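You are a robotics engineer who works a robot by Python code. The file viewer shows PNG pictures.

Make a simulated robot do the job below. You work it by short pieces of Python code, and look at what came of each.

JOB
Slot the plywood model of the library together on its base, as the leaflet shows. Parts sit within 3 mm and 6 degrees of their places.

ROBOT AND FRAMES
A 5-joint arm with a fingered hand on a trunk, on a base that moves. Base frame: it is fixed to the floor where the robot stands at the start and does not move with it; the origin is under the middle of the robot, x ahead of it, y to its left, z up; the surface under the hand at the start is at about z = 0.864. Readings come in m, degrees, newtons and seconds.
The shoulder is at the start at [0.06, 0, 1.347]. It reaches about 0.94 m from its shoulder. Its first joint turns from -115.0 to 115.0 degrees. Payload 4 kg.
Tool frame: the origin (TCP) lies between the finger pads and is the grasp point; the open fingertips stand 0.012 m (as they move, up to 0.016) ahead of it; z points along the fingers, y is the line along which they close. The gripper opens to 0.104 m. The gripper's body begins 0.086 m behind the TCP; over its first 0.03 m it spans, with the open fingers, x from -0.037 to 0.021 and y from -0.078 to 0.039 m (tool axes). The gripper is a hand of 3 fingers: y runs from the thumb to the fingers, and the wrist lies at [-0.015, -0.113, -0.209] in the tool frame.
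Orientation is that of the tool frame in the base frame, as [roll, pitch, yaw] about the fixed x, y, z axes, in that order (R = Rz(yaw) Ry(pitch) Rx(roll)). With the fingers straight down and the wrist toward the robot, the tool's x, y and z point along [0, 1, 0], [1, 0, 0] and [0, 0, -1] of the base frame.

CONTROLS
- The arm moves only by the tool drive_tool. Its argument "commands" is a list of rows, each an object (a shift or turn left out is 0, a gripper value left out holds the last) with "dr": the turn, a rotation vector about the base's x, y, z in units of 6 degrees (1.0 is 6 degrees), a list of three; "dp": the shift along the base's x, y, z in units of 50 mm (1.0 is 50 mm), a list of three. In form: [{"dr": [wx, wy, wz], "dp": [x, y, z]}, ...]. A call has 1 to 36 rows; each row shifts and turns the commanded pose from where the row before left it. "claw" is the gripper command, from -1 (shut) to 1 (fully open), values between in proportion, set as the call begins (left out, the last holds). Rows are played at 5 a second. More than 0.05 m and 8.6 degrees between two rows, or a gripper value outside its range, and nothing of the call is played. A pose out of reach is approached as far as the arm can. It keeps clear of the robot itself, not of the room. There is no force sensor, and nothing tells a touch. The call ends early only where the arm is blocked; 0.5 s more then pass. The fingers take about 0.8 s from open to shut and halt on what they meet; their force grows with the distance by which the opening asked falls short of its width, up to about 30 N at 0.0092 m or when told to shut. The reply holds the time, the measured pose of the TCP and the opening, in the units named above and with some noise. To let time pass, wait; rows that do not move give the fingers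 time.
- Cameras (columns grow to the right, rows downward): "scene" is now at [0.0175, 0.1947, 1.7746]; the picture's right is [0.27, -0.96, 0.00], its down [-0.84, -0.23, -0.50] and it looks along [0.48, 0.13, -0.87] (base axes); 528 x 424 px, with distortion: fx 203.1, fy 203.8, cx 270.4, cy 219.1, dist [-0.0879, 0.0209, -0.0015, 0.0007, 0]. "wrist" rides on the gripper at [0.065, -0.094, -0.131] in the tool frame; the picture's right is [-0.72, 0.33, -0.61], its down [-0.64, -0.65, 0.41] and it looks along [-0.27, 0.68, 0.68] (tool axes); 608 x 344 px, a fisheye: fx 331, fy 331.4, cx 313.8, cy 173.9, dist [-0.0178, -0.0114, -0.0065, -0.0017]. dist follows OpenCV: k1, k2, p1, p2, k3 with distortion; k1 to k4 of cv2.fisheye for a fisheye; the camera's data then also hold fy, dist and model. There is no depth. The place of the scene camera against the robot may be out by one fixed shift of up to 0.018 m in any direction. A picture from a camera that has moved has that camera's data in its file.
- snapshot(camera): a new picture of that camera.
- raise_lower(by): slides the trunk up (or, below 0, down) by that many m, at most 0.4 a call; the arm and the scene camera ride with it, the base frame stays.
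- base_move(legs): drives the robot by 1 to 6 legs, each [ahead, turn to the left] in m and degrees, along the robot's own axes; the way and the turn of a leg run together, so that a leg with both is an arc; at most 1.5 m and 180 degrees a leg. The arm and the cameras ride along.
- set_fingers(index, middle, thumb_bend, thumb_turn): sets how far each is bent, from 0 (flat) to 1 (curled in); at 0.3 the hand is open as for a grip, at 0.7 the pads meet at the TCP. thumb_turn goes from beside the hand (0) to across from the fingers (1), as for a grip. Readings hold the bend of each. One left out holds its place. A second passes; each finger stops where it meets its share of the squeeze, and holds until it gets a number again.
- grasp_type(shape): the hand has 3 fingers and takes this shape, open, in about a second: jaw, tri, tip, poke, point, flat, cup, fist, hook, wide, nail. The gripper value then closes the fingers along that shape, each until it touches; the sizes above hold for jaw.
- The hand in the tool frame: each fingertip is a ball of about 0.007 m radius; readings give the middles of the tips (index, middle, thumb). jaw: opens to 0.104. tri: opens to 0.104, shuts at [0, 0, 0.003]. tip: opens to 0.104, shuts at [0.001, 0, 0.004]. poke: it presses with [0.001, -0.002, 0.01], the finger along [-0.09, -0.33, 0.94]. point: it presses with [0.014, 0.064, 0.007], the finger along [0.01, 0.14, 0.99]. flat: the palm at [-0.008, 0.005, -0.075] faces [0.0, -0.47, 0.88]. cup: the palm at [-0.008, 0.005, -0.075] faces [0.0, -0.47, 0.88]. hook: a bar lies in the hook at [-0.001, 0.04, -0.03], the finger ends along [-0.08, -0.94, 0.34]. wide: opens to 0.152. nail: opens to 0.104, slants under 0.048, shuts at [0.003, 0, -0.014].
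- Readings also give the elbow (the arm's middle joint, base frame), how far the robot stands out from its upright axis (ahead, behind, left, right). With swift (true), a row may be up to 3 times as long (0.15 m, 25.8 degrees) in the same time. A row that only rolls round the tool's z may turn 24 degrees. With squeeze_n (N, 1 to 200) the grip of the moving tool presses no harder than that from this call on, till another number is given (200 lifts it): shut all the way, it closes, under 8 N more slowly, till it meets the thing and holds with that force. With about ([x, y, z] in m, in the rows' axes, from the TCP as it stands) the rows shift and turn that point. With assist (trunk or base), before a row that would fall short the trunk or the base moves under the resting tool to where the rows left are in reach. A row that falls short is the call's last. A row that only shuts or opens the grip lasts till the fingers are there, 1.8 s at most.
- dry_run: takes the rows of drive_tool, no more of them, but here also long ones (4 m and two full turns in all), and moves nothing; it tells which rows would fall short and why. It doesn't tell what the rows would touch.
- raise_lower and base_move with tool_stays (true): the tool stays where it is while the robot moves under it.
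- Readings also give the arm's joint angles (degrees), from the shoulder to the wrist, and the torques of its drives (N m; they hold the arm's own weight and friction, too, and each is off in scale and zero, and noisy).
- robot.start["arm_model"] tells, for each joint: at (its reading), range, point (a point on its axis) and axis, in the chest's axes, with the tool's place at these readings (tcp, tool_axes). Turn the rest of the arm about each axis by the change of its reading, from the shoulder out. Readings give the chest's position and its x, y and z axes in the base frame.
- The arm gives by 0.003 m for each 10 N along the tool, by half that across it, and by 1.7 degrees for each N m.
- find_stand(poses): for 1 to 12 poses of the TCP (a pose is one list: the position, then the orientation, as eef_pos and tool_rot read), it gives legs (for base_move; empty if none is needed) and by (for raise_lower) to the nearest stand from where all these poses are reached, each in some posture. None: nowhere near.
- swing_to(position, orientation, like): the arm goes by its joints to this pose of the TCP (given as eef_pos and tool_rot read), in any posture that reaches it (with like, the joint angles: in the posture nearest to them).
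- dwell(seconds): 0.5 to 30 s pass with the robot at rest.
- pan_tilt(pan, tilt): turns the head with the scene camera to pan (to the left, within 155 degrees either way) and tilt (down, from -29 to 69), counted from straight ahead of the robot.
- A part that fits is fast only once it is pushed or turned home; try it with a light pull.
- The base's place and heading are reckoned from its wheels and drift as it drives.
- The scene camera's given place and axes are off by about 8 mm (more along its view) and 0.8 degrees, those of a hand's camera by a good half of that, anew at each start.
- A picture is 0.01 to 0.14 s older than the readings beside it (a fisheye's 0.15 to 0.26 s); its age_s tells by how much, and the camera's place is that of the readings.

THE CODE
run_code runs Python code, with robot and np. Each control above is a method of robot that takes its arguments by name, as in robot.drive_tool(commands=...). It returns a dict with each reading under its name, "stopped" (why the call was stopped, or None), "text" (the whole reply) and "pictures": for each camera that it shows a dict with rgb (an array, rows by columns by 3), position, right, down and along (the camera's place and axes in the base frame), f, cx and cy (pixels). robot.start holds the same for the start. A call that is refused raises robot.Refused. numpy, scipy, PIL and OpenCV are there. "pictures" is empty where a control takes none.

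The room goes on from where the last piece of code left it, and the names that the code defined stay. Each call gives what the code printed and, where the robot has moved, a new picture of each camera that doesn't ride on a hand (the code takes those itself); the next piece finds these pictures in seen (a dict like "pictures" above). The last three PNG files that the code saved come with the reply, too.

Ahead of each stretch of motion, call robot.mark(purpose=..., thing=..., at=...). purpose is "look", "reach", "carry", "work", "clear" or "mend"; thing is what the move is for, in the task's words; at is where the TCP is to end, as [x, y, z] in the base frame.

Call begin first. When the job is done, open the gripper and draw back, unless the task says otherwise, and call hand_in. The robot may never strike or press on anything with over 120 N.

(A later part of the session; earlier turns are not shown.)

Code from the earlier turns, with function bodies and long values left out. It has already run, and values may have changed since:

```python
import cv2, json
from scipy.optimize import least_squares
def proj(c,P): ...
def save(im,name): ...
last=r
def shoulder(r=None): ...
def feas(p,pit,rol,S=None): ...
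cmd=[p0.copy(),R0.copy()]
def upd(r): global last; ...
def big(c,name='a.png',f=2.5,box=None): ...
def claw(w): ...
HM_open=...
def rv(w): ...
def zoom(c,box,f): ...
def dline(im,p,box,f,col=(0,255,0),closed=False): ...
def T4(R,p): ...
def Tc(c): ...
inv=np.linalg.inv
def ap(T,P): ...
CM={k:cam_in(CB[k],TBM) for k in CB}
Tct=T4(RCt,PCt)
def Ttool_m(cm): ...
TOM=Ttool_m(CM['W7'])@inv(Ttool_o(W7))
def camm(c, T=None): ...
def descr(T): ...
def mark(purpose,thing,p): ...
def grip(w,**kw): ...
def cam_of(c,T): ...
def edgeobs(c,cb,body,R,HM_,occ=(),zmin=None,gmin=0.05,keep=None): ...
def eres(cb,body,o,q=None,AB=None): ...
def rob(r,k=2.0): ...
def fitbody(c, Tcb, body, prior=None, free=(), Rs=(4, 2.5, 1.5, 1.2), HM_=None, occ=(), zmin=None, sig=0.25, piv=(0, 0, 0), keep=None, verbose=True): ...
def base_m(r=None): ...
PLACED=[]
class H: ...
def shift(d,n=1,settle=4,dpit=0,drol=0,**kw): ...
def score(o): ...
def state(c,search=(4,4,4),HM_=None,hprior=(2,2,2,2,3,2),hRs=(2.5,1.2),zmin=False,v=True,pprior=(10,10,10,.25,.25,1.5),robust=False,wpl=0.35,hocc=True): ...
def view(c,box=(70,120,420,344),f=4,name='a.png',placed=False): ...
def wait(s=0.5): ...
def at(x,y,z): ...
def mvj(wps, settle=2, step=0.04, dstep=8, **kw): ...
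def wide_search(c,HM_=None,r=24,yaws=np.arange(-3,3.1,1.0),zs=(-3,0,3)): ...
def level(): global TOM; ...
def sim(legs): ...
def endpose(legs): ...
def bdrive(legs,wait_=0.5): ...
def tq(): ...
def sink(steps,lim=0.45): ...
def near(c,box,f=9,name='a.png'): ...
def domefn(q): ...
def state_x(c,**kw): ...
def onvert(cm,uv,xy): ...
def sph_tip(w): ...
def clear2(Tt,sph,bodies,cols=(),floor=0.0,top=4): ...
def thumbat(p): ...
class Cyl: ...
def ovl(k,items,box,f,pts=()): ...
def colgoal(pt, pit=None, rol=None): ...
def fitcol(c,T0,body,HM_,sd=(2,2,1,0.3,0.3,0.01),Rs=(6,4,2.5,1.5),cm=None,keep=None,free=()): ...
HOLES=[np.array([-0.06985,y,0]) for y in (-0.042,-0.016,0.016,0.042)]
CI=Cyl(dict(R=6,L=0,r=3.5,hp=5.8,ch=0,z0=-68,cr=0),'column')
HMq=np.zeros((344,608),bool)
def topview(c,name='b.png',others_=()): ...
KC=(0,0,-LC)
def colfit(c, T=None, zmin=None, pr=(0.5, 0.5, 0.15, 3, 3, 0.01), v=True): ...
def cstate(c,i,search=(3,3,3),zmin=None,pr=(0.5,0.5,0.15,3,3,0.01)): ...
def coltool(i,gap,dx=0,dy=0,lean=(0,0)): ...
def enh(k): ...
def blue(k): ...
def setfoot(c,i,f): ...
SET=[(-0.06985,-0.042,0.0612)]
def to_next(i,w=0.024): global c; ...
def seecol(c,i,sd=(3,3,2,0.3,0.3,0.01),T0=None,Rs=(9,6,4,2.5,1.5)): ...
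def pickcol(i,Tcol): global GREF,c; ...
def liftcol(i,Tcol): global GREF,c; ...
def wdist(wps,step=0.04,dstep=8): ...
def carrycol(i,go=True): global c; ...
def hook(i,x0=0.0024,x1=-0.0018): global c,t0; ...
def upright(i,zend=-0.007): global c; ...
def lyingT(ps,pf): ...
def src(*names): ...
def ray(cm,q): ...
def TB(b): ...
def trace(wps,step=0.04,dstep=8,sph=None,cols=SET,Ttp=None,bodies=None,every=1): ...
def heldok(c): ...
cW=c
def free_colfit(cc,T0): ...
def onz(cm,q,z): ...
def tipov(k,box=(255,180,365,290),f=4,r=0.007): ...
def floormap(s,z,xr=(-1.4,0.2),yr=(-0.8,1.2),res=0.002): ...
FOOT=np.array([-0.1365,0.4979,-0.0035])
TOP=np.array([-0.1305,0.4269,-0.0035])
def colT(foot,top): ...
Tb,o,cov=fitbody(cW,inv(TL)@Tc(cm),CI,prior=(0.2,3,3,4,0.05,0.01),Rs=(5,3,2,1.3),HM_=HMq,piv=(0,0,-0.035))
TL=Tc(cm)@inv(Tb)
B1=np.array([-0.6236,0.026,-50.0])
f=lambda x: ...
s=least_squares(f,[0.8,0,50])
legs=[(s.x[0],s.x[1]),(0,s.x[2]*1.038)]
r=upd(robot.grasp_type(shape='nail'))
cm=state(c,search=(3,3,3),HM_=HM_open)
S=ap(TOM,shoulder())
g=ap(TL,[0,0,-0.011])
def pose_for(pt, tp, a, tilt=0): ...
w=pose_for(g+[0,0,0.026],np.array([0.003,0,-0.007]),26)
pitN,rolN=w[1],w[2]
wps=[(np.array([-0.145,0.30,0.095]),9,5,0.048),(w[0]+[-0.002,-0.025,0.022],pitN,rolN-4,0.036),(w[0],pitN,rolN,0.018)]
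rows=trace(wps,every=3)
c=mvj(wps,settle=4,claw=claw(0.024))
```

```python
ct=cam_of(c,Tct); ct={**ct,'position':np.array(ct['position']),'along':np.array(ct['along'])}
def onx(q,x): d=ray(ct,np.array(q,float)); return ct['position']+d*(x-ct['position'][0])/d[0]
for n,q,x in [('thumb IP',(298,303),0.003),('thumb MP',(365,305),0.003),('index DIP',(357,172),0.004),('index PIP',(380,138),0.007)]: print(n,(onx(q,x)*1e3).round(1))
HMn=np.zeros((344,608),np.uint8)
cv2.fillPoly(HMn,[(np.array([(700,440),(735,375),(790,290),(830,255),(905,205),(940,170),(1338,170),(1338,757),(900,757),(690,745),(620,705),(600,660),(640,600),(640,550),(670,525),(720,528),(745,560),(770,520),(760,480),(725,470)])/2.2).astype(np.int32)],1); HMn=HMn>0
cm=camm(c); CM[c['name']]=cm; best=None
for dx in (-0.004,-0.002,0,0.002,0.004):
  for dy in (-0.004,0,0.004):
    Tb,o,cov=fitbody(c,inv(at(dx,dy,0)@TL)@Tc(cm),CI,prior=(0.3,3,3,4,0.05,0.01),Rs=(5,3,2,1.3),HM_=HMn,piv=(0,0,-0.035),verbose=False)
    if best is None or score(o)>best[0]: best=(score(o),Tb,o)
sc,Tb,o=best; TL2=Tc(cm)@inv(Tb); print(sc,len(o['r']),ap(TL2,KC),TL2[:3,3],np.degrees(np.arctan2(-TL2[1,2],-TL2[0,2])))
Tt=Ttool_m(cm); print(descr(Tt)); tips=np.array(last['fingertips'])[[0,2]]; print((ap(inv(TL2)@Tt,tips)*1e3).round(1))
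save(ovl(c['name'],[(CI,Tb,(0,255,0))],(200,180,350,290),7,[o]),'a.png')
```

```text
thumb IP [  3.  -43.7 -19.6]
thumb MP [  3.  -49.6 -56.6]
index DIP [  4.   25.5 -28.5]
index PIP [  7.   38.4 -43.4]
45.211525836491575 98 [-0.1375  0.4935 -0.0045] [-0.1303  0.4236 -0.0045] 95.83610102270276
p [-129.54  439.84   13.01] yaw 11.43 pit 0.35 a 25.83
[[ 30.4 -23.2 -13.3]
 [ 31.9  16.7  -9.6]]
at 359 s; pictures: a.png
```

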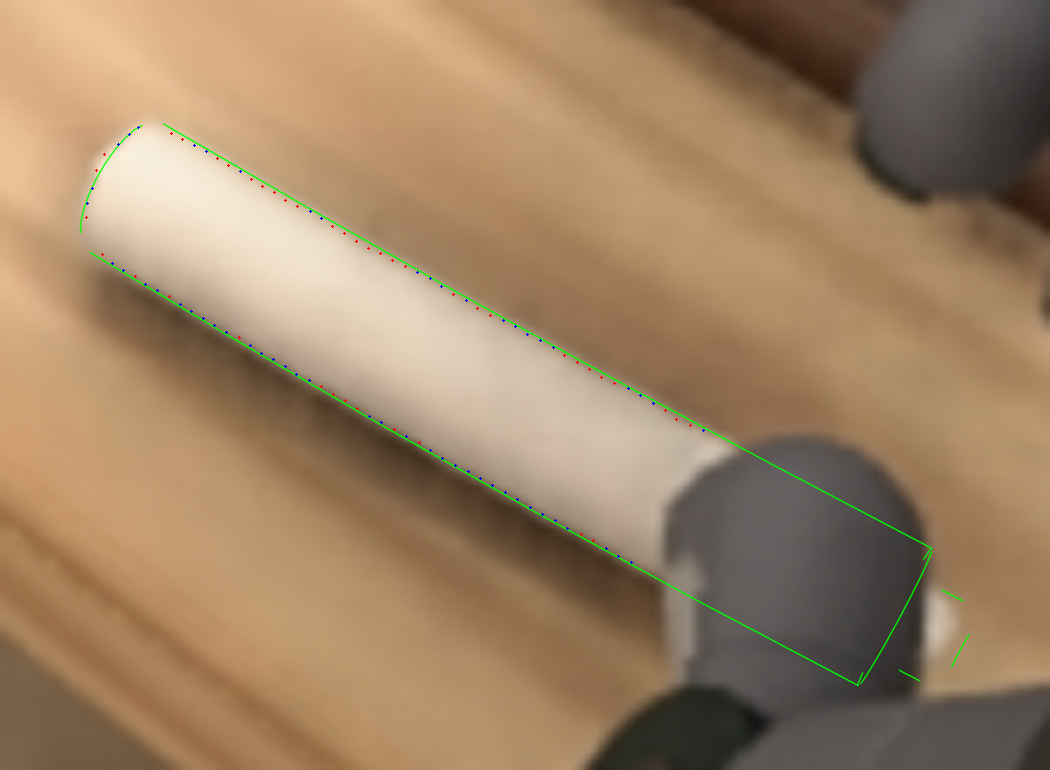

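```python
c159=c; Tb159=Tb
tm=tips.mean(0); level()
w1=pose_for(ap(TL2,[0.018,0.0005,-0.011]),tm,26); w2=pose_for(ap(TL2,[0.0065,0.0005,-0.011]),tm,26)
t0=tq(); c=mvj([w1[:3]+(0.015,),w2[:3]+(0.007,)],settle=4); print((tq()-t0).round(2),last['fingertips'])
def fitly(c,TL,HM_,sd=(0.3,3,3,4,0.05,0.01)):
    cm=camm(c); CM[c['name']]=cm; best=None
    for dx in (-0.002,0,0.002):
      for dy in (-0.002,0,0.002):
        Tb,o,cov=fitbody(c,inv(at(dx,dy,0)@TL)@Tc(cm),CI,prior=sd,Rs=(4,3,2,1.3),HM_=HM_,piv=(0,0,-0.035),verbose=False)
        if best is None or score(o)>best[0]: best=(score(o),Tb,o)
    sc,Tb,o=best; T=Tc(cm)@inv(Tb); print(round(sc,1),len(o['r']),'foot',(ap(T,KC)*1e3).round(1),'top',(T[:3,3]*1e3).round(1),np.degrees(np.arctan2(-T[1,2],-T[0,2])).round(1))
    Tt=Ttool_m(cm); print(descr(Tt)); print((ap(inv(T)@Tt,np.array(c['r']['fingertips'])[[0,2]])*1e3).round(1).tolist())
    save(ovl(c['name'],[(CI,Tb,(0,255,0))],(200,150,380,290),6,[o]),'a.png'); return T,Tb,o
TL3,Tb,o=fitly(c,TL2,HMn)
```

```text
W160 t 360.4   open 0.0254 J [-89.2, 38.7, 106.1, -8.6, 39.4]
[-0.03  0.32  0.03 -0.03  0.01] [[0.0012, 0.0205, -0.0136], [-0.0088, -0.0042, -0.0487], [0.0022, -0.0196, -0.0151]]
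78.2 147 foot [-136.7  494.9   -5.4] top [-129.9  424.9   -5.4] 95.6
p [-135.7   438.8   -10.49] yaw 11.16 pit -0.37 a 26.02
[[7.5, -16.5, -11.5], [9.6, 23.4, -7.8]]
at 360 s; pictures: scene, a.png
```

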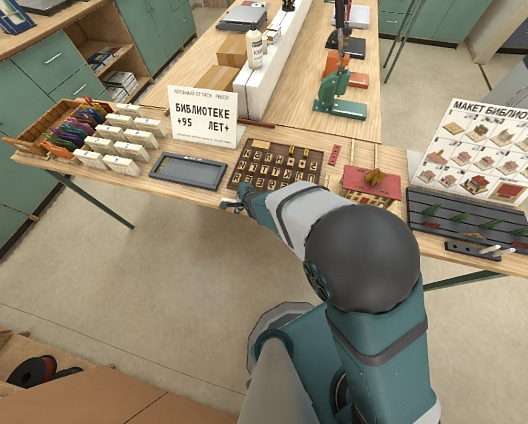

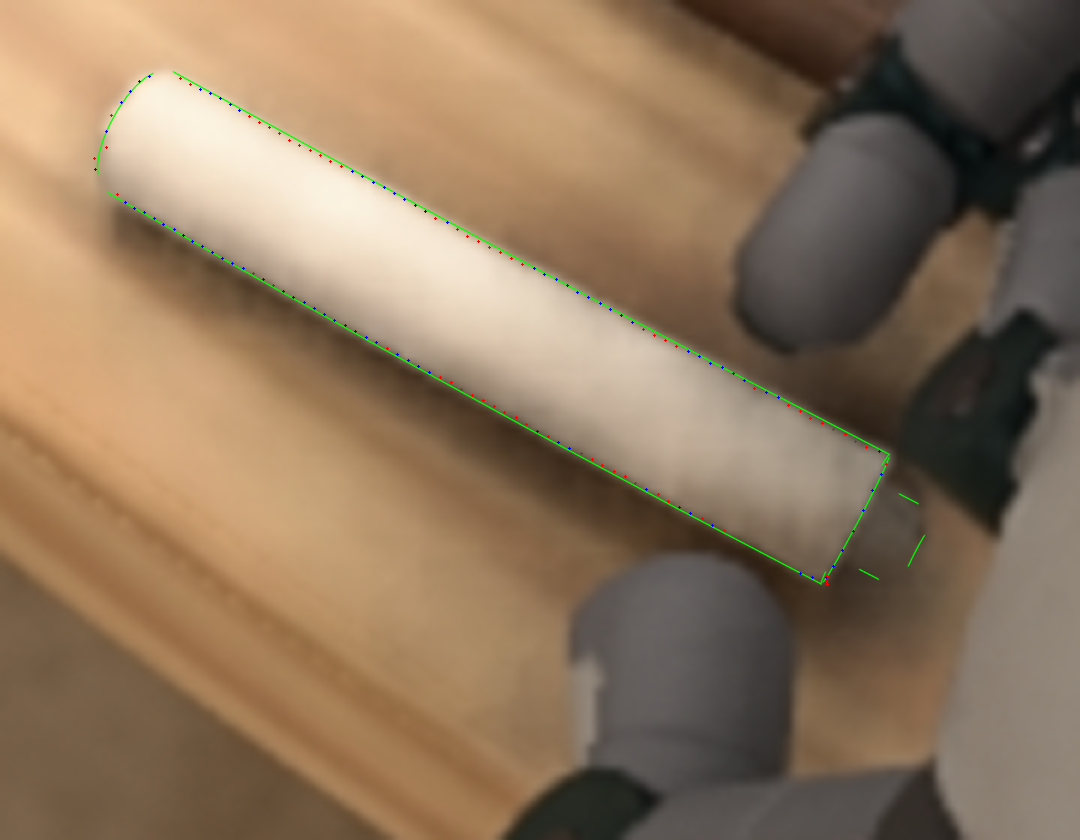

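```python
t0=tq(); c=shift([2.9,1.5,-4.0],n=1,settle=3); print((tq()-t0).round(2)); TL4,Tb,o=fitly(c,TL3,HMn,sd=(0.5,1,1,1,0.05,0.01))
```

```text
W161 t 361.3   shift [ 2.9  1.5 -4. ] dJ [ 0.   0.8 -0.6 -0.2  0. ] tq [-0.39, -17.74, -5.26, -0.89, 0.03]
[-0.07 -0.56  0.14  0.05  0.  ]
98.4 126 foot [-135.4  492.9   -7.5] top [-128.4  422.9   -7.5] 95.7
p [-134.27  440.46  -14.88] yaw 11.11 pit -0.37 a 25.97
[[5.2, -16.9, -15.1], [7.3, 23.0, -11.6]]
at 361 s; pictures: scene, a.png
```

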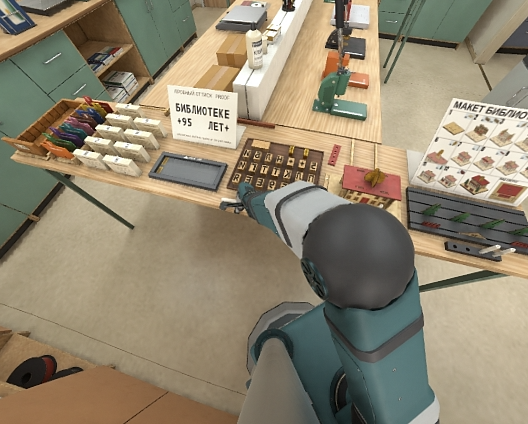

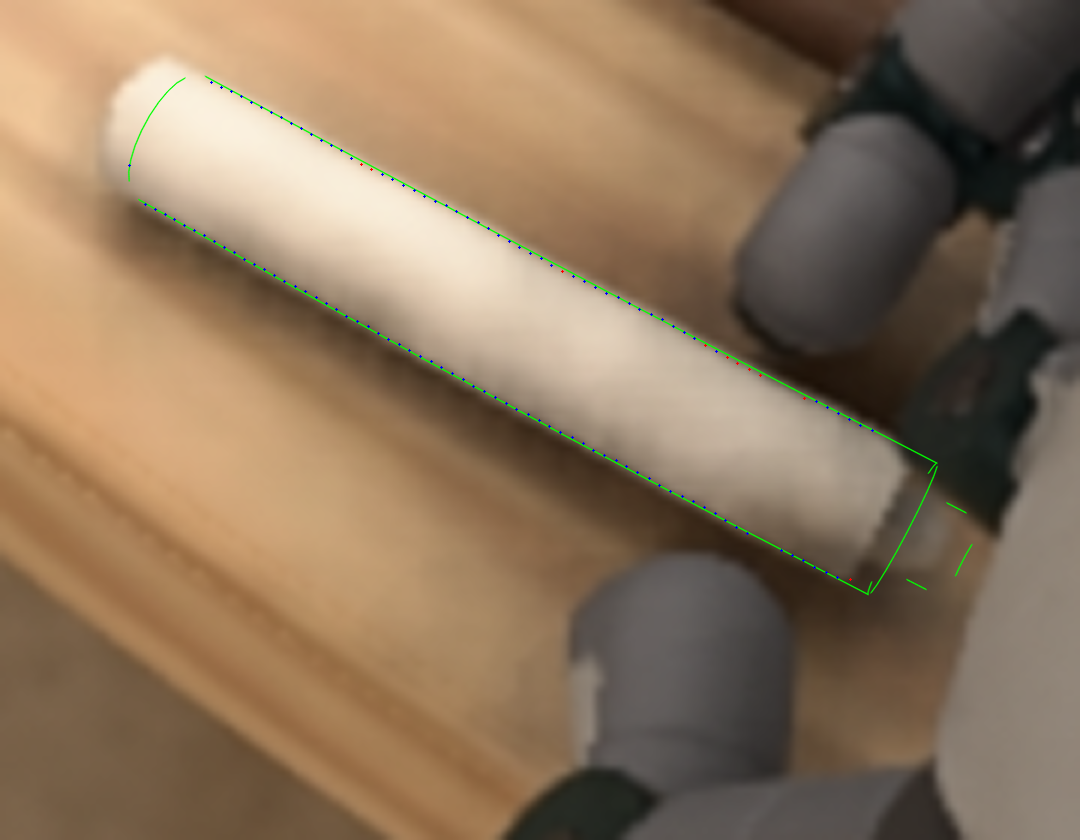

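```python
cm=camm(c); res=[]
for dy in (-0.001,0,0.001,0.002):
    Tb,o,cov=fitbody(c,inv(at(0,dy,0)@TL3)@Tc(cm),CI,prior=(1.5,1.5,1.5,0.5,0.05,0.01),Rs=(2.5,2,1.3),HM_=HMn,piv=(0,0,-0.035),verbose=False); T=Tc(cm)@inv(Tb)
    print(round(score(o),1),len(o['r']),(T[:3,3]*1e3).round(1),(ap(inv(T)@Ttool_m(cm),tips)*1e3).round(1).tolist()); res.append((len(o['r']),Tb,o,T))
res.sort(key=lambda x:-x[0]); _,Tb,o,TL4=res[0]
save(ovl(c['name'],[(CI,Tb,(0,255,0))],(200,150,380,290),6,[o]),'a.png')
```

```text
109.7 142 [-128.4  425.3   -7.8] [[5.6, -16.6, -12.8], [7.6, 23.3, -9.3]]
109.6 142 [-128.4  425.3   -7.8] [[5.6, -16.6, -12.8], [7.6, 23.3, -9.3]]
109.4 142 [-128.4  425.3   -7.8] [[5.6, -16.6, -12.8], [7.6, 23.3, -9.2]]
115.2 139 [-127.9  426.9   -8.8] [[6.6, -15.9, -11.2], [8.6, 24.0, -7.7]]
at 361 s; pictures: a.png
```

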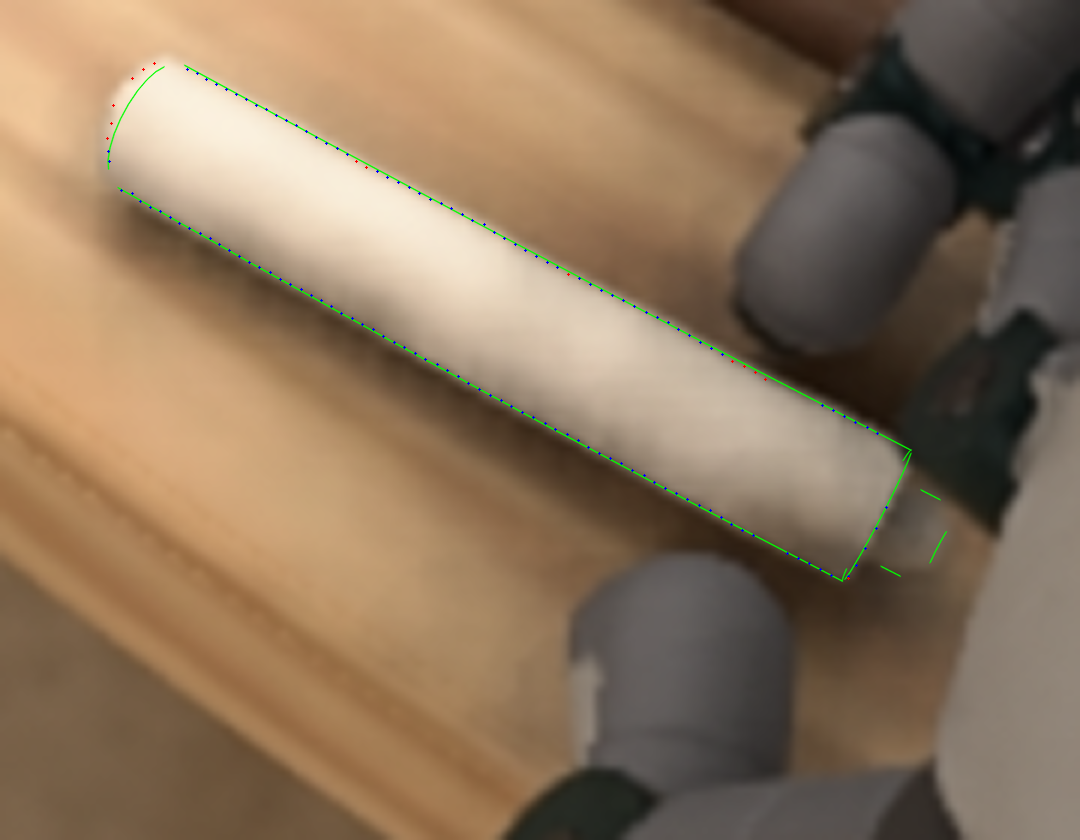

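```python
t0=tq(); c=sink([-3,-3],lim=0.2); print((tq()-t0).round(2),last['fingertips']); save(tipov(c['name'],box=(200,150,380,290),f=6),'a.png')
```

```text
trunk -3 t 361.9 dtq [ 0.    0.38 -0.19 -0.1   0.  ] 
  trunk -3 t 362.7 dtq [-0.34  2.38  1.06  0.35 -0.03] 
W162 t 363.2 tq [-0.3, -14.45, -3.4, -0.34, -0.08]
[ 0.09  3.29  1.86  0.55 -0.11] [[0.0022, 0.0193, -0.0143], [-0.0088, -0.0042, -0.0487], [0.0022, -0.0196, -0.0151]]
at 363 s; pictures: scene, a.png
```

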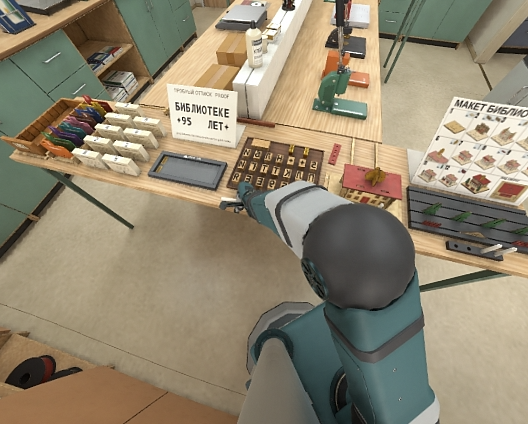

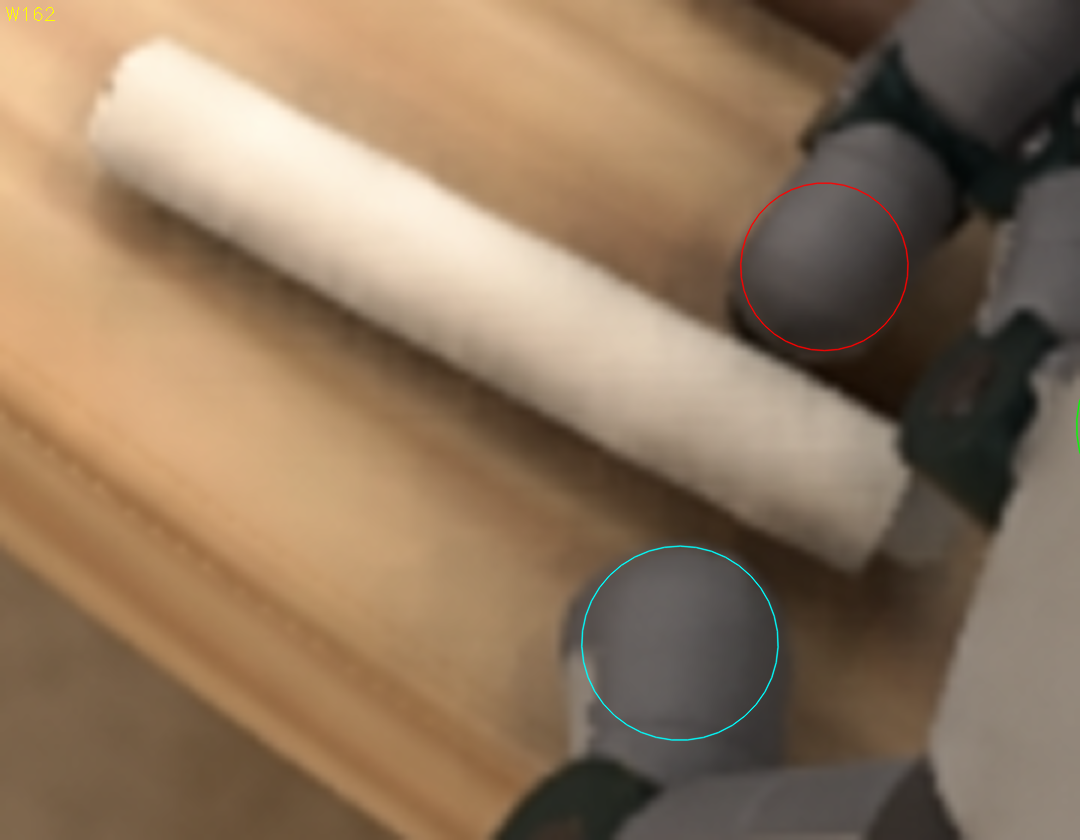

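```python
c=grip(None,n=3,squeeze_n=5); save(tipov(c['name'],box=(200,150,380,290),f=6),'a.png')
```

```text
W163 t 364.3  open 0.0092 [[0.0043, 0.0076, -0.013], [-0.0088, -0.0042, -0.0487], [0.0018, -0.0174, -0.0148]] [0.75, 0.93, 0.5, 1.0] tq [-0.87, -14.74, -3.46, -0.24, -0.02]
at 364 s; pictures: scene, a.png
```

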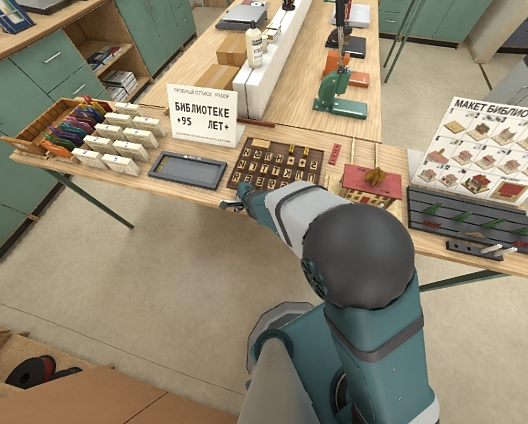

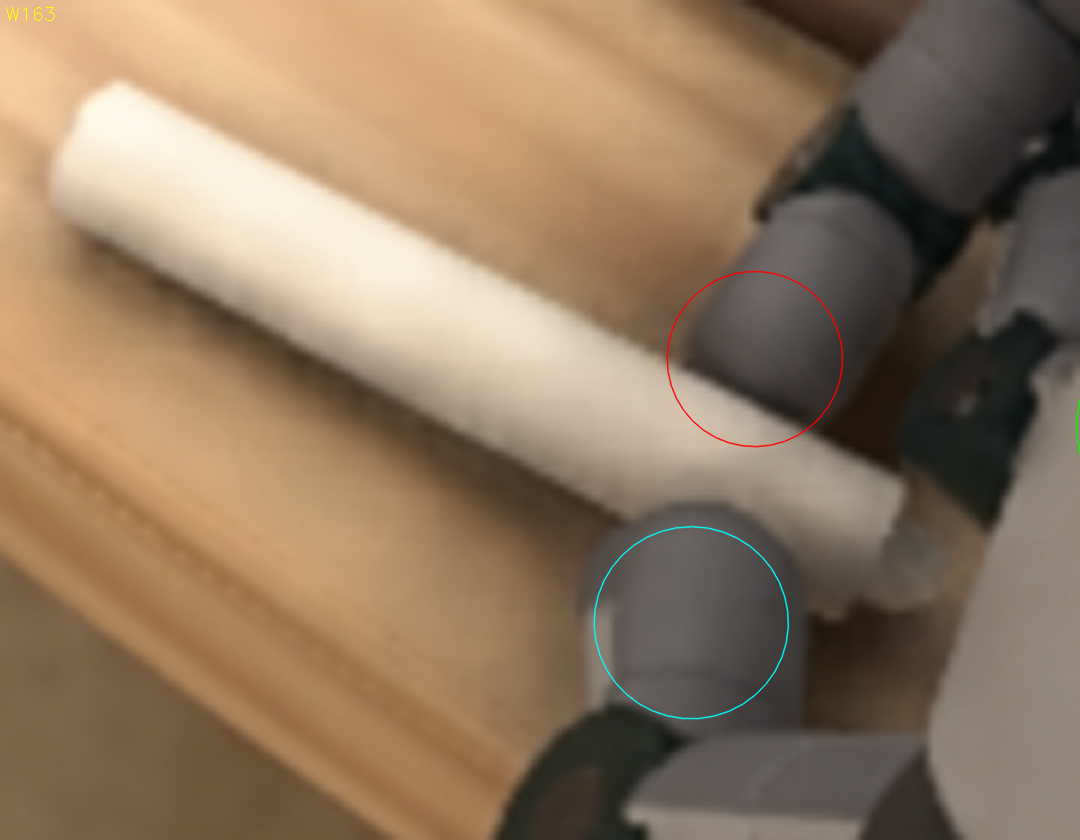

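```python
mark('carry','column 2',HOLES[1]+[0,0,0.055])
c=shift([0,0,16],n=2,settle=4); print(last['fingertips'],last['opening']); save(tipov(c['name'],box=(200,150,380,290),f=6),'a.png')
```

```text
W164 t 365.7   shift [ 0  0 16] dJ [ 0.  -1.8  0.   1.9  0. ] tq [-0.34, -17.18, -5.47, -0.93, 0.04]
[[0.0044, 0.0063, -0.0139], [-0.0088, -0.0028, -0.0525], [0.003, -0.0155, -0.0144]] 0.0066
at 366 s; pictures: scene, a.png
```

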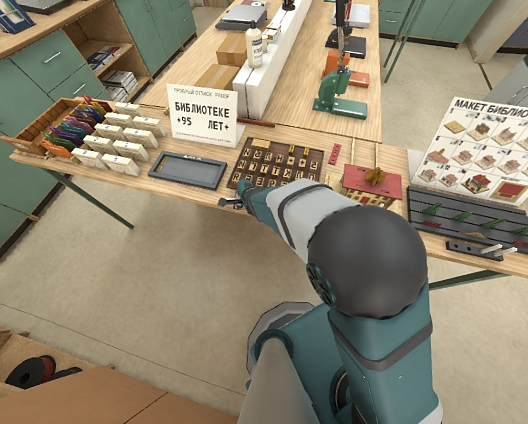

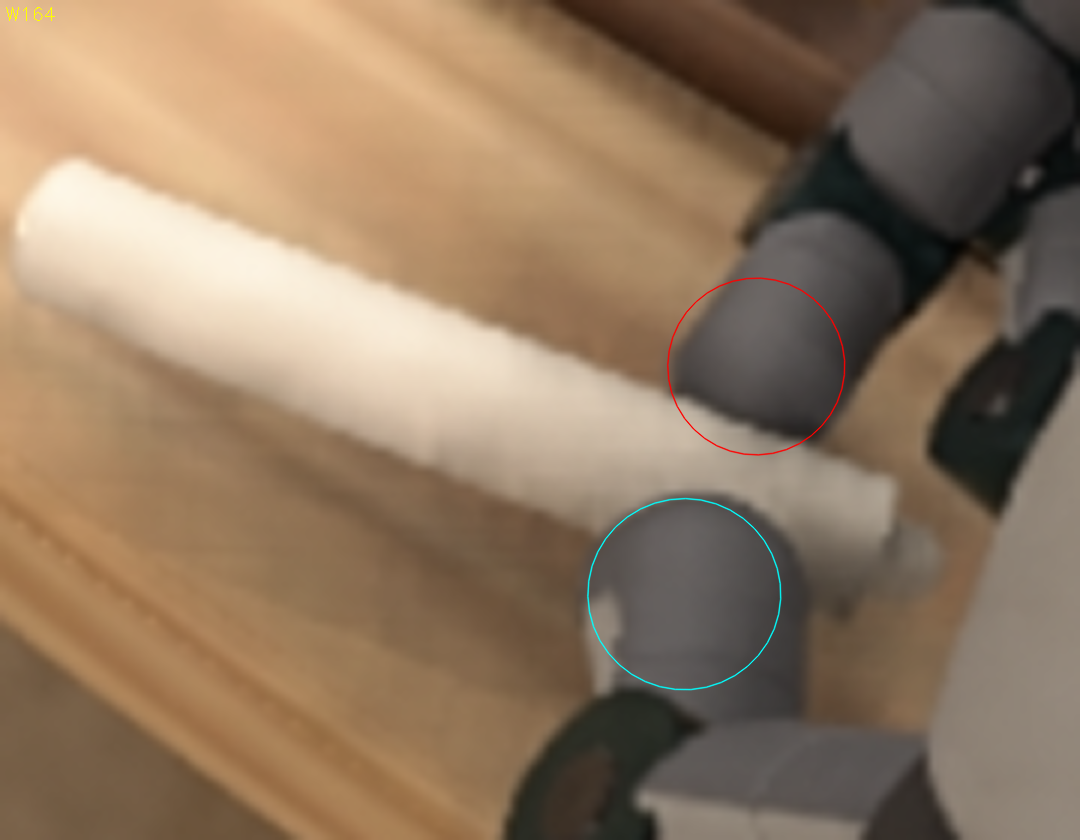

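```python
HMm=np.zeros((344,608),np.uint8)
def zpoly(P,box,f): return np.round(np.array(P)/f+box[:2]).astype(np.int32)
cv2.fillPoly(HMm,[zpoly([(565,600),(590,520),(640,482),(720,478),(790,520),(820,580),(820,720),(930,720),(940,600),(990,520),(925,470),(915,420),(830,425),(665,385),(670,330),(740,220),(830,110),(920,0),(1080,0),(1080,840),(490,840),(510,730),(575,690)],np.array([200,150]),6)],1)
cv2.fillPoly(HMm,[(np.array([(790,290),(830,255),(905,205),(940,170),(1338,170),(1338,757),(900,757),(690,745),(620,705),(600,660),(790,620)])/2.2).astype(np.int32)],1); HMm=HMm>0
def nailfit(c,Ttp0,starts=((0,0),),pr=(1.5,1.5,1.5,4,4,0.01),v=True,keep=None,Rs=(6,4,2.5,1.5,1.2)):
    res=[]
    for a,b in starts:
        pv=at(*PN); T0=Ttp0@pv@T4(rv(np.radians([a,b,0])),[0,0,0])@inv(pv)
        try: Tb,o,cov=fitbody(c,inv(T0)@Tct,CI,prior=pr,Rs=Rs,HM_=HMm,piv=PN,verbose=False,keep=keep)
        except Exception: continue
        res.append((score(o),Tb,o))
    res.sort(key=lambda x:-x[0])
    for sc,Tb,o in res[:4 if v else 0]:
        T=Tct@inv(Tb); print('  %.1f n %d'%(sc,len(o['r'])),'grip',(ap(T,PN)*1e3).round(1),'foot',(ap(T,KC)*1e3).round(1),'a_up %.1f'%np.degrees(np.arctan2(T[0,2],-T[2,2])),'side %.1f'%np.degrees(np.arcsin(T[1,2])))
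    return res[0]
PN=np.array([0,0,-0.012])
ct=cam_of(c,Tct); ct={**ct,'position':np.array(ct['position']),'along':np.array(ct['along'])}; o0=ct['position']
d1=ray(ct,np.array([200+50/6,150+228/6])); d2=ray(ct,np.array([200+865/6,150+545/6]))
def twopt(s2,L=0.0703):
    top=o0+s2*d2; b=(top-o0)@d1; s1=b+np.sqrt(b*b-((top-o0)@(top-o0)-L*L)); f=o0+s1*d1; z=(top-f)/L; x=np.cross([0,1,0],z); x/=np.linalg.norm(x); return T4(np.c_[x,np.cross(z,x),z],top)
for s2 in (0.150,0.153,0.156,0.159):
    try: T=twopt(s2); print(s2,(ap(T,PN)*1e3).round(1),(ap(T,KC)*1e3).round(1)); sc,Tb,o=nailfit(c,T,Rs=(2.5,1.5,1.2))
    except Exception as e: print(s2,e)
```

```text
0.15 [  3.3  -5.9 -13.9] [52.4 -4.8 17.5]
  98.2 n 133 grip [  0.8  -3.8 -11.1] foot [50.3 -2.5 19.6] a_up -58.2 side -1.3
0.153 [  2.1  -4.6 -12.3] [52.4 -4.9 17.3]
  99.0 n 131 grip [ 2.5 -3.5 -9.5] foot [53.  -3.4 19.7] a_up -59.9 side -0.1
0.156 [  1.   -3.2 -10.6] [52.4 -5.2 16.8]
  100.8 n 128 grip [ 1.9 -3.  -9. ] foot [53.1 -3.9 19. ] a_up -61.4 side 0.9
0.159 [-0.1 -1.9 -9.1] [52.5 -5.9 15.7]
  98.5 n 127 grip [-0.4 -2.  -8.9] foot [51.2 -3.7 18.2] a_up -62.3 side 1.6
at 366 s; pictures: none, as the robot has not moved
```

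```python
c164=c; TN=twopt(0.153); sc,Tb164,o=nailfit(c,TN,pr=(0.4,0.4,1,4,4,0.01),Rs=(2.5,1.5,1.2))
c=wait(2.0); print(last['fingertips']); sc,Tb,o=nailfit(c,Tct@inv(Tb164),pr=(0.4,0.4,1,4,4,0.01),Rs=(4,2.5,1.5,1.2))
save(np.vstack([ovl(c164['name'],[(CI,Tb164,(0,255,0))],(195,165,375,265),6),ovl(c['name'],[(CI,Tb164,(0,255,0))],(195,165,375,265),6)]),'a.png')
```

```text
92.3 n 136 grip [  1.4  -4.6 -11.9] foot [50.9 -3.2 18.8] a_up -58.2 side -1.3
W165 t 367.7 tq [-0.45, -17.34, -5.45, -0.91, 0.04]
[[0.0044, 0.0063, -0.0139], [-0.0088, -0.0028, -0.0525], [0.003, -0.0155, -0.0144]]
  95.6 n 132 grip [  1.2  -4.3 -11.6] foot [50.2 -2.3 19.9] a_up -57.3 side -2.0
at 368 s; pictures: scene, a.png
```

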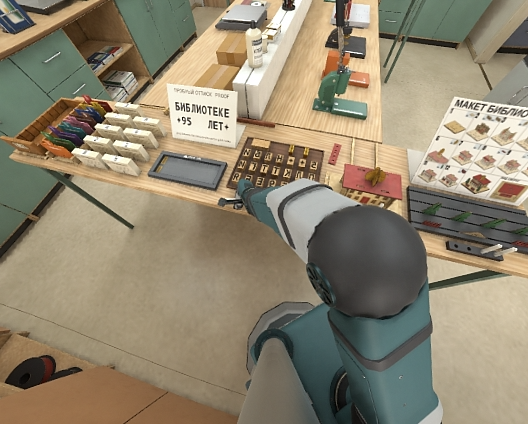

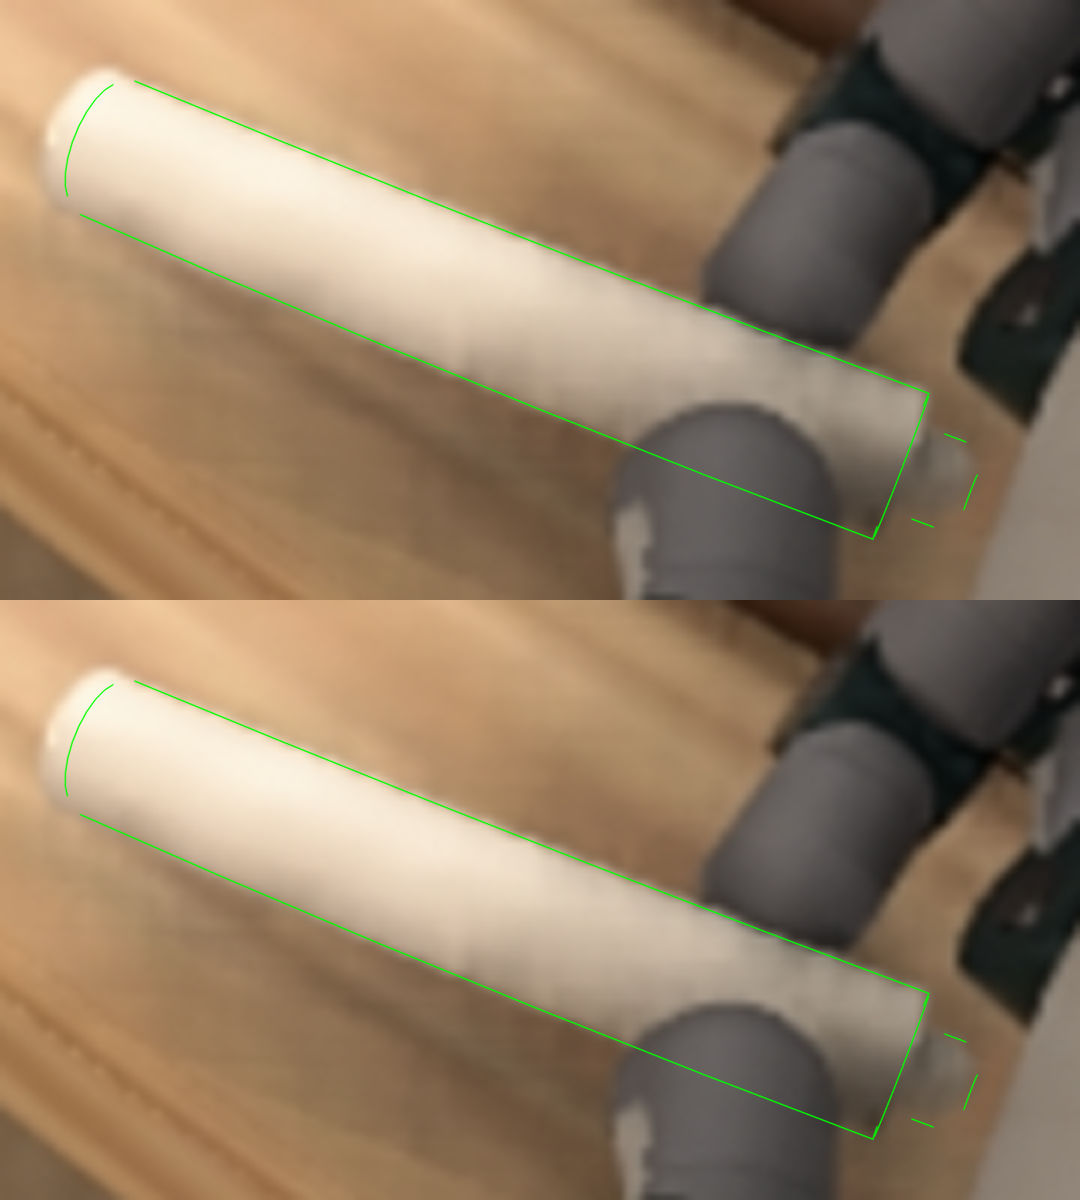

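```python
def endfit(c,Ttp0,PN,HM_,ymid=None,ysd=0.5,scan=(-6,-4,-2,0,2,4,6),side=(0,),Rs=(4,2.5,1.5,1.2),keep=None,v=True,gsd=(1.5,1.5,0.7),Rsd=0.15,wend=2.5):
    # in-hand fit of the column; Ttp = column in tool frame. radius free (edge bias)
    res=[]; q0=dict(CI.q); PN=np.array(PN,float); g0=ap(Ttp0,PN)
    for a in scan:
      for b in side:
        x=np.array([0,0,0,np.radians(b),np.radians(a),0.0])
        def Tof(x): R=Ttp0[:3,:3]@rv([x[3],x[4],0]); return T4(R,g0+Ttp0[:3,:3]@x[:3]-R@PN)
        try:
            for R_ in Rs:
                CI.q={**q0,'R':6+x[5]*1e3}; Tb=inv(Tof(x))@Tct; o=edgeobs(c,cam_of(c,Tb),CI,R_,HM_,keep=None if keep is None else (lambda P,k:keep(P,Tb))); ww=o['w']*np.where(o['k']==3,wend,1)*0.6; s0=max(0.25,R_/6)
                def f(x):
                    T=Tof(x); r=eres(cam_of(c,inv(T)@Tct),CI,o,{**q0,'R':6+x[5]*1e3})
                    return np.r_[rob(r/s0)*ww,x[:3]/(np.array(gsd)*1e-3),x[3:5]/0.1,x[5]/(Rsd*1e-3),[] if ymid is None else (ap(T,PN)[1]-ymid)/(ysd*1e-3)]
                x=least_squares(f,x,x_scale=1e-3).x
            T=Tof(x); o['r']=eres(cam_of(c,inv(T)@Tct),CI,o,{**q0,'R':6+x[5]*1e3}); foot=(o['idx']>=2)&(o['idx']<11)
            res.append((float(np.sum(o['w']*np.where(foot,4,1)*np.exp(-0.5*(o['r']/0.35)**2))),T,o,x[5]*1e3,int(foot.sum())))
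        except Exception as e: pass
        finally: CI.q=dict(q0)
    res.sort(key=lambda x:-x[0])
    for sc,T,o,dr,nf in res[:3 if v else 0]: print('  %.1f n %d foot %d dR %.2f'%(sc,len(o['r']),nf,dr),'grip',(ap(T,PN)*1e3).round(1),'foot',(ap(T,KC)*1e3).round(1),'a_up %.1f'%np.degrees(np.arctan2(T[0,2],-T[2,2])),'side %.1f'%np.degrees(np.arcsin(T[1,2])))
    return res[0][1],res[0][2]
TN1,o=endfit(c,TN,PN,HMm,ymid=-0.0046)
save(ovl(c['name'],[(CI,inv(TN1)@Tct,(0,255,0))],(195,165,375,265),7,[o]),'a.png')
```

```text
133.8 n 144 foot 9 dR -0.24 grip [  2.6  -6.  -13.8] foot [53.5 -6.5 14.8] a_up -60.7 side 0.5
  133.8 n 144 foot 9 dR -0.24 grip [  2.6  -6.  -13.8] foot [53.5 -6.5 14.8] a_up -60.7 side 0.5
  133.8 n 144 foot 9 dR -0.24 grip [  2.6  -6.  -13.8] foot [53.5 -6.5 14.8] a_up -60.7 side 0.5
at 368 s; pictures: a.png
```

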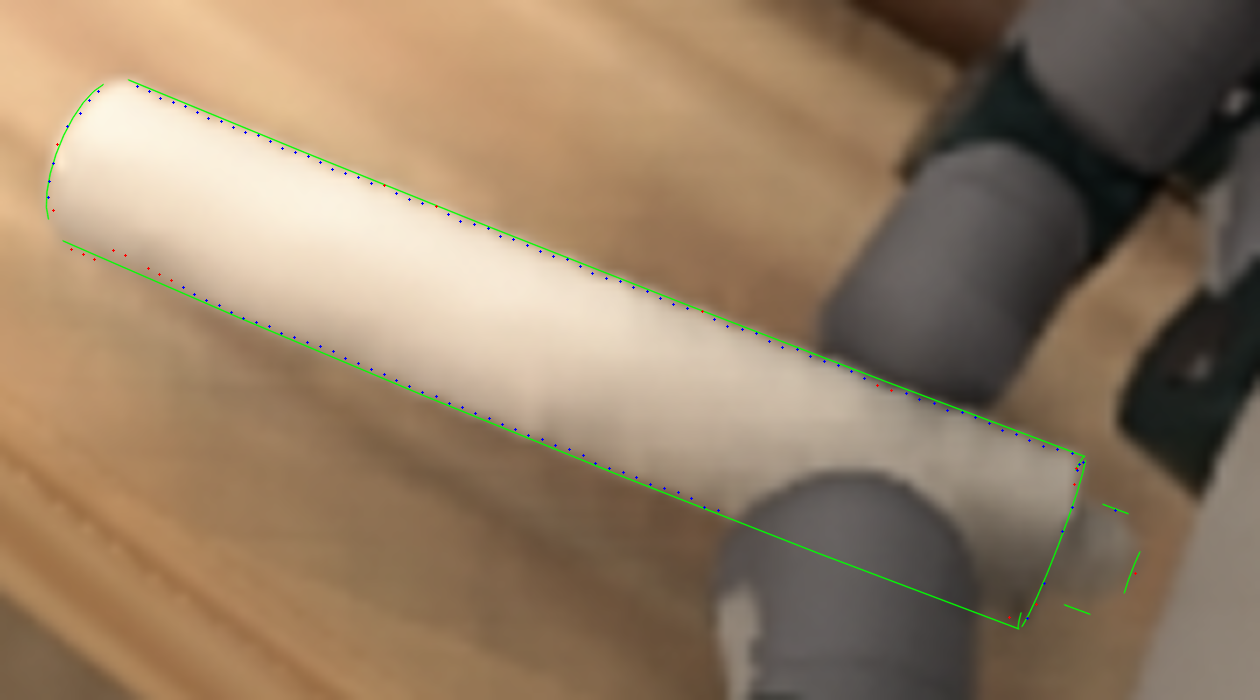

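```python
def sph_nail(d=0.0):
    S=[]
    def chain(pts,name):
        for (a,ra),(b,rb) in zip(pts[:-1],pts[1:]):
            for t in np.linspace(0,1,5): S.append((np.array(a)+(np.array(b)-np.array(a))*t,ra+(rb-ra)*t,name))
    chain([((0.003,-0.0165-d,-0.0144),0.008),((0.003,-0.039-d,-0.018),0.010),((0.003,-0.047-0.4*d,-0.055),0.011),((-0.002,-0.03,-0.08),0.02)],'thumb')
    chain([((0.004,0.0063+d,-0.014),0.0075),((0.004,0.017+0.8*d,-0.025),0.0085),((0.007,0.034+0.5*d,-0.040),0.009),((0.012,0.03,-0.075),0.011)],'index')
    chain([((-0.009,-0.003,-0.052),0.007),((-0.009,0.014,-0.035),0.009),((-0.012,0.032,-0.045),0.009),((-0.017,0.03,-0.075),0.011)],'middle')
    for x in (-0.022,0.006): chain([((x,0.024,-0.10),0.016),((x,-0.063,-0.11),0.018)],'palm')
    chain([((0.068,-0.100,-0.137),0.022),((0.04,-0.11,-0.18),0.02)],'camera')
    return np.array([s[0] for s in S]),np.array([s[1] for s in S]),[s[2] for s in S]
H.body=CI; H.Ttp=TN1@at(0,0,0); H.Tcb=inv(H.Ttp)@Tct; level()
Ln=(-12,0)
for gap,ln in ((0.0,Ln),(-0.003,(-5,0)),(-0.005,(0,0)),(-0.009,(0,0))):
    w=coltool(1,gap,0,0,ln); print(descr(w[3]),round(w[1],1),round(w[2],1),'cam',(ap(w[3],Tct[:3,3])*1e3).round(),clear2(w[3],sph_nail(),PLACED,SET,top=3),clear2(w[3],sph_nail(0.004),PLACED,SET,top=1))
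p0=ap(TOM,cmd[0]); y1=HOLES[1][1]
wa=coltool(1,0.030,-0.055,0.15-y1,(0,8)); wb=coltool(1,0.020,-0.035,0.06-y1,(-6,0)); wc=coltool(1,0.012,-0.008,0.012,(-11,0)); wd=coltool(1,0.007,0.001,0,Ln)
wps=[(p0+[0,-0.012,0.022],pitN,rolN-6,0.013),(np.array([-0.128,0.31,0.068]),9,-12,0.025),wa[:3]+(0.028,),wb[:3]+(0.032,),wc[:3]+(0.026,),wd[:3]+(0.009,)]
rows=trace(wps,dstep=7,sph=sph_nail(),Ttp=H.Ttp); print(robot.dry_run(commands=rows)['text'][:200])
```

```text
p [-67.38 -19.82  55.65] yaw 51.13 pit 8.17 a -70.10 42.4 -71.2 cam [-229.   -1.   27.] [(2.3, 'floor', 'camera'), (12.6, 'col0', 'thumb'), (20.7, 'roof', 'middle')] [(2.3, 'floor', 'camera')]
p [-60.54 -19.84  51.92] yaw 50.49 pit 3.70 a -64.58 35.3 -71.1 cam [-225.   -1.   43.] [(7.5, 'col0', 'thumb'), (9.9, 'roof', 'middle'), (20.9, 'floor', 'camera')] [(7.3, 'col0', 'thumb')]
p [-55.79 -19.86  48.9 ] yaw 50.29 pit 0.51 a -60.72 30.3 -70.9 cam [-220.   -1.   54.] [(2.2, 'roof', 'middle'), (4.0, 'col0', 'thumb'), (16.1, 'front wall', 'middle')] [(2.2, 'roof', 'middle')]
p [-55.79 -19.86  44.9 ] yaw 50.29 pit 0.51 a -60.72 30.3 -70.9 cam [-220.   -1.   50.] [(2.5, 'roof', 'middle'), (4.0, 'col0', 'thumb'), (16.0, 'front wall', 'middle')] [(2.5, 'roof', 'middle')]
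0 p [-132.53  434.86    5.19] yaw 13.08 pit 0.81 a 24.15 wd 0.478 [-151.  487.   14.] [(11.3, 'floor', 'thumb')]
1 p [-132.53  428.86   16.19] yaw 15.05 pit 1.96 a 22.31 wd 0.475 [-153.  480.   23.] [(22.1, 'floor', 'thumb')]
2 p [-131.77  409.05   24.83] yaw 19.52 pit 4.30 a 17.61 wd 0.464 [-157.  459.   26.] [(29.9, 'floor', 'thumb')]
3 p [-131.02  389.24   33.46] yaw 24.15 pit 6.16 a 12.65 wd 0.454 [-159.  437.   30.] [(37.4, 'floor', 'thumb')]
4 p [-130.26  369.43   42.1 ] yaw 28.91 pit 7.51 a 7.48 wd 0.444 [-162.  415.   34.] [(45.1, 'floor', 'thumb')]
5 p [-129.51  349.62   50.73] yaw 33.76 pit 8.33 a 2.16 wd 0.434 [-163.  392.   37.] [(53.0, 'floor', 'thumb')]
6 p [-128.75  329.81   59.37] yaw 38.61 pit 8.59 a -3.25 wd 0.424 [-164.  369.   41.] [(61.1, 'floor', 'thumb')]
7 p [-128.  310.   68.] yaw 43.42 pit 8.27 a -8.69 wd 0.415 [-165.  345.   45.] [(69.5, 'floor', 'thumb')]
8 p [-126.25  294.99   69.5 ] yaw 47.83 pit 8.99 a -13.91 wd 0.402 [-164.  326.   42.] [(70.0, 'floor', 'thumb')]
9 p [-124.49  279.97   71.01] yaw 52.14 pit 9.18 a -19.32 wd 0.389 [-161.  307.   39.] [(70.6, 'floor', 'thumb')]
10 p [-122.74  264.96   72.51] yaw 56.28 pit 8.83 a -24.85 wd 0.377 [-158.  288.   36.] [(71.4, 'floor', 'thumb')]
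11 p [-120.99  249.95   74.02] yaw 60.17 pit 7.94 a -30.43 wd 0.364 [-155.  268.   34.] [(72.5, 'floor', 'thumb')]
12 p [-119.23  234.94   75.52] yaw 63.74 pit 6.53 a -36.01 wd 0.352 [-151.  249.   32.] [(73.8, 'floor', 'thumb')]
13 p [-117.48  219.92   77.02] yaw 66.92 pit 4.62 a -41.55 wd 0.340 [-146.  229.   30.] [(75.3, 'floor', 'thumb')]
14 p [-115.73  204.91   78.53] yaw 69.67 pit 2.24 a -47.00 wd 0.328 [-141.  210.   29.] [(77.1, 'floor', 'thumb')]
15 p [-113.97  189.9    80.03] yaw 71.94 pit -0.56 a -52.36 wd 0.317 [-136.  190.   29.] [(77.9, 'floor', 'index')]
16 p [-112.22  174.89   81.54] yaw 73.68 pit -3.74 a -57.62 wd 0.307 [-131.  170.   29.] [(77.7, 'floor', 'index')]
17 p [-110.47  159.87   83.04] yaw 74.87 pit -7.24 a -62.81 wd 0.297 [-125.  150.   30.] [(75.8, 'floor', 'camera')]
18 p [-106.87  134.55   81.06] yaw 71.11 pit -4.60 a -63.66 wd 0.288 [-120.  128.   27.] [(66.9, 'floor', 'camera')]
19 p [-103.27  109.22   79.08] yaw 67.41 pit -1.93 a -64.46 wd 0.281 [-115.  105.   25.] [(58.1, 'floor', 'camera')]
20 p [-99.67  83.9   77.1 ] yaw 63.77 pit 0.78 a -65.22 wd 0.276 [-110.   83.   22.] [(49.4, 'floor', 'camera')]
21 p [-96.07  58.57  75.12] yaw 60.20 pit 3.51 a -65.93 wd 0.273 [-105.   60.   20.] [(40.8, 'floor', 'camera')]
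22 p [-88.81  36.57  72.62] yaw 57.56 pit 4.77 a -67.11 wd 0.277 [-96.  39.  17.] [(33.0, 'floor', 'camera')]
23 p [-81.55  14.56  70.12] yaw 55.00 pit 6.04 a -68.30 wd 0.281 [-87.  17.  15.] [(25.2, 'floor', 'camera')]
24 p [-74.3   -7.45  67.62] yaw 52.53 pit 7.30 a -69.48 wd 0.288 [-78.  -4.  12.] [(17.4, 'floor', 'camera')]
25 p [-70.34 -13.64  65.13] yaw 51.82 pit 7.73 a -69.79 wd 0.292 [-73. -10.   9.] [(13.3, 'floor', 'camera')]
26 p [-66.38 -19.83  62.65] yaw 51.13 pit 8.17 a -70.10 wd 0.296 [-69. -16.   7.] [(9.3, 'floor', 'camera')]
every row is in reach
fingertips at the last pose, as now bent (base frame): [[0.284, 0.279, 0.938], [0.252, 0.265, 0.962], [0.284, 0.257, 0.936]]
at 368 s; pictures: scene
```

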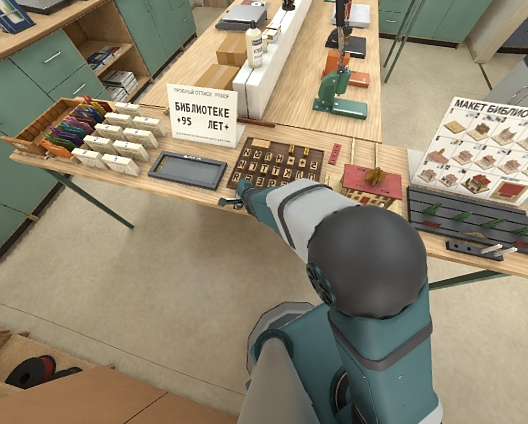

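```python
save(zoom(c,(290,80,470,270),5),'a.png')
ct=cam_of(c,Tct); ct={**ct,'position':np.array(ct['position']),'along':np.array(ct['along'])}
box=np.array((290,80,470,270)); im=zoom(c,box,5)
P,rad,nm=sph_nail()
for t,r,n in zip(P,rad,nm):
    if n in('middle','index'):
        d=t-ct['position']; d/=np.linalg.norm(d); u=np.cross(d,[1,0,0]); u/=np.linalg.norm(u); v=np.cross(d,u); a=np.linspace(0,2*np.pi,30)[:,None]
        dline(im,proj(ct,t+r*(np.cos(a)*u+np.sin(a)*v)),box,5,(0,255,0) if n=='middle' else (255,0,0))
save(np.hstack([zoom(c,box,5)[:,100:800],im[:,100:800]]),'a.png')
```

```text
at 368 s; pictures: a.png
```

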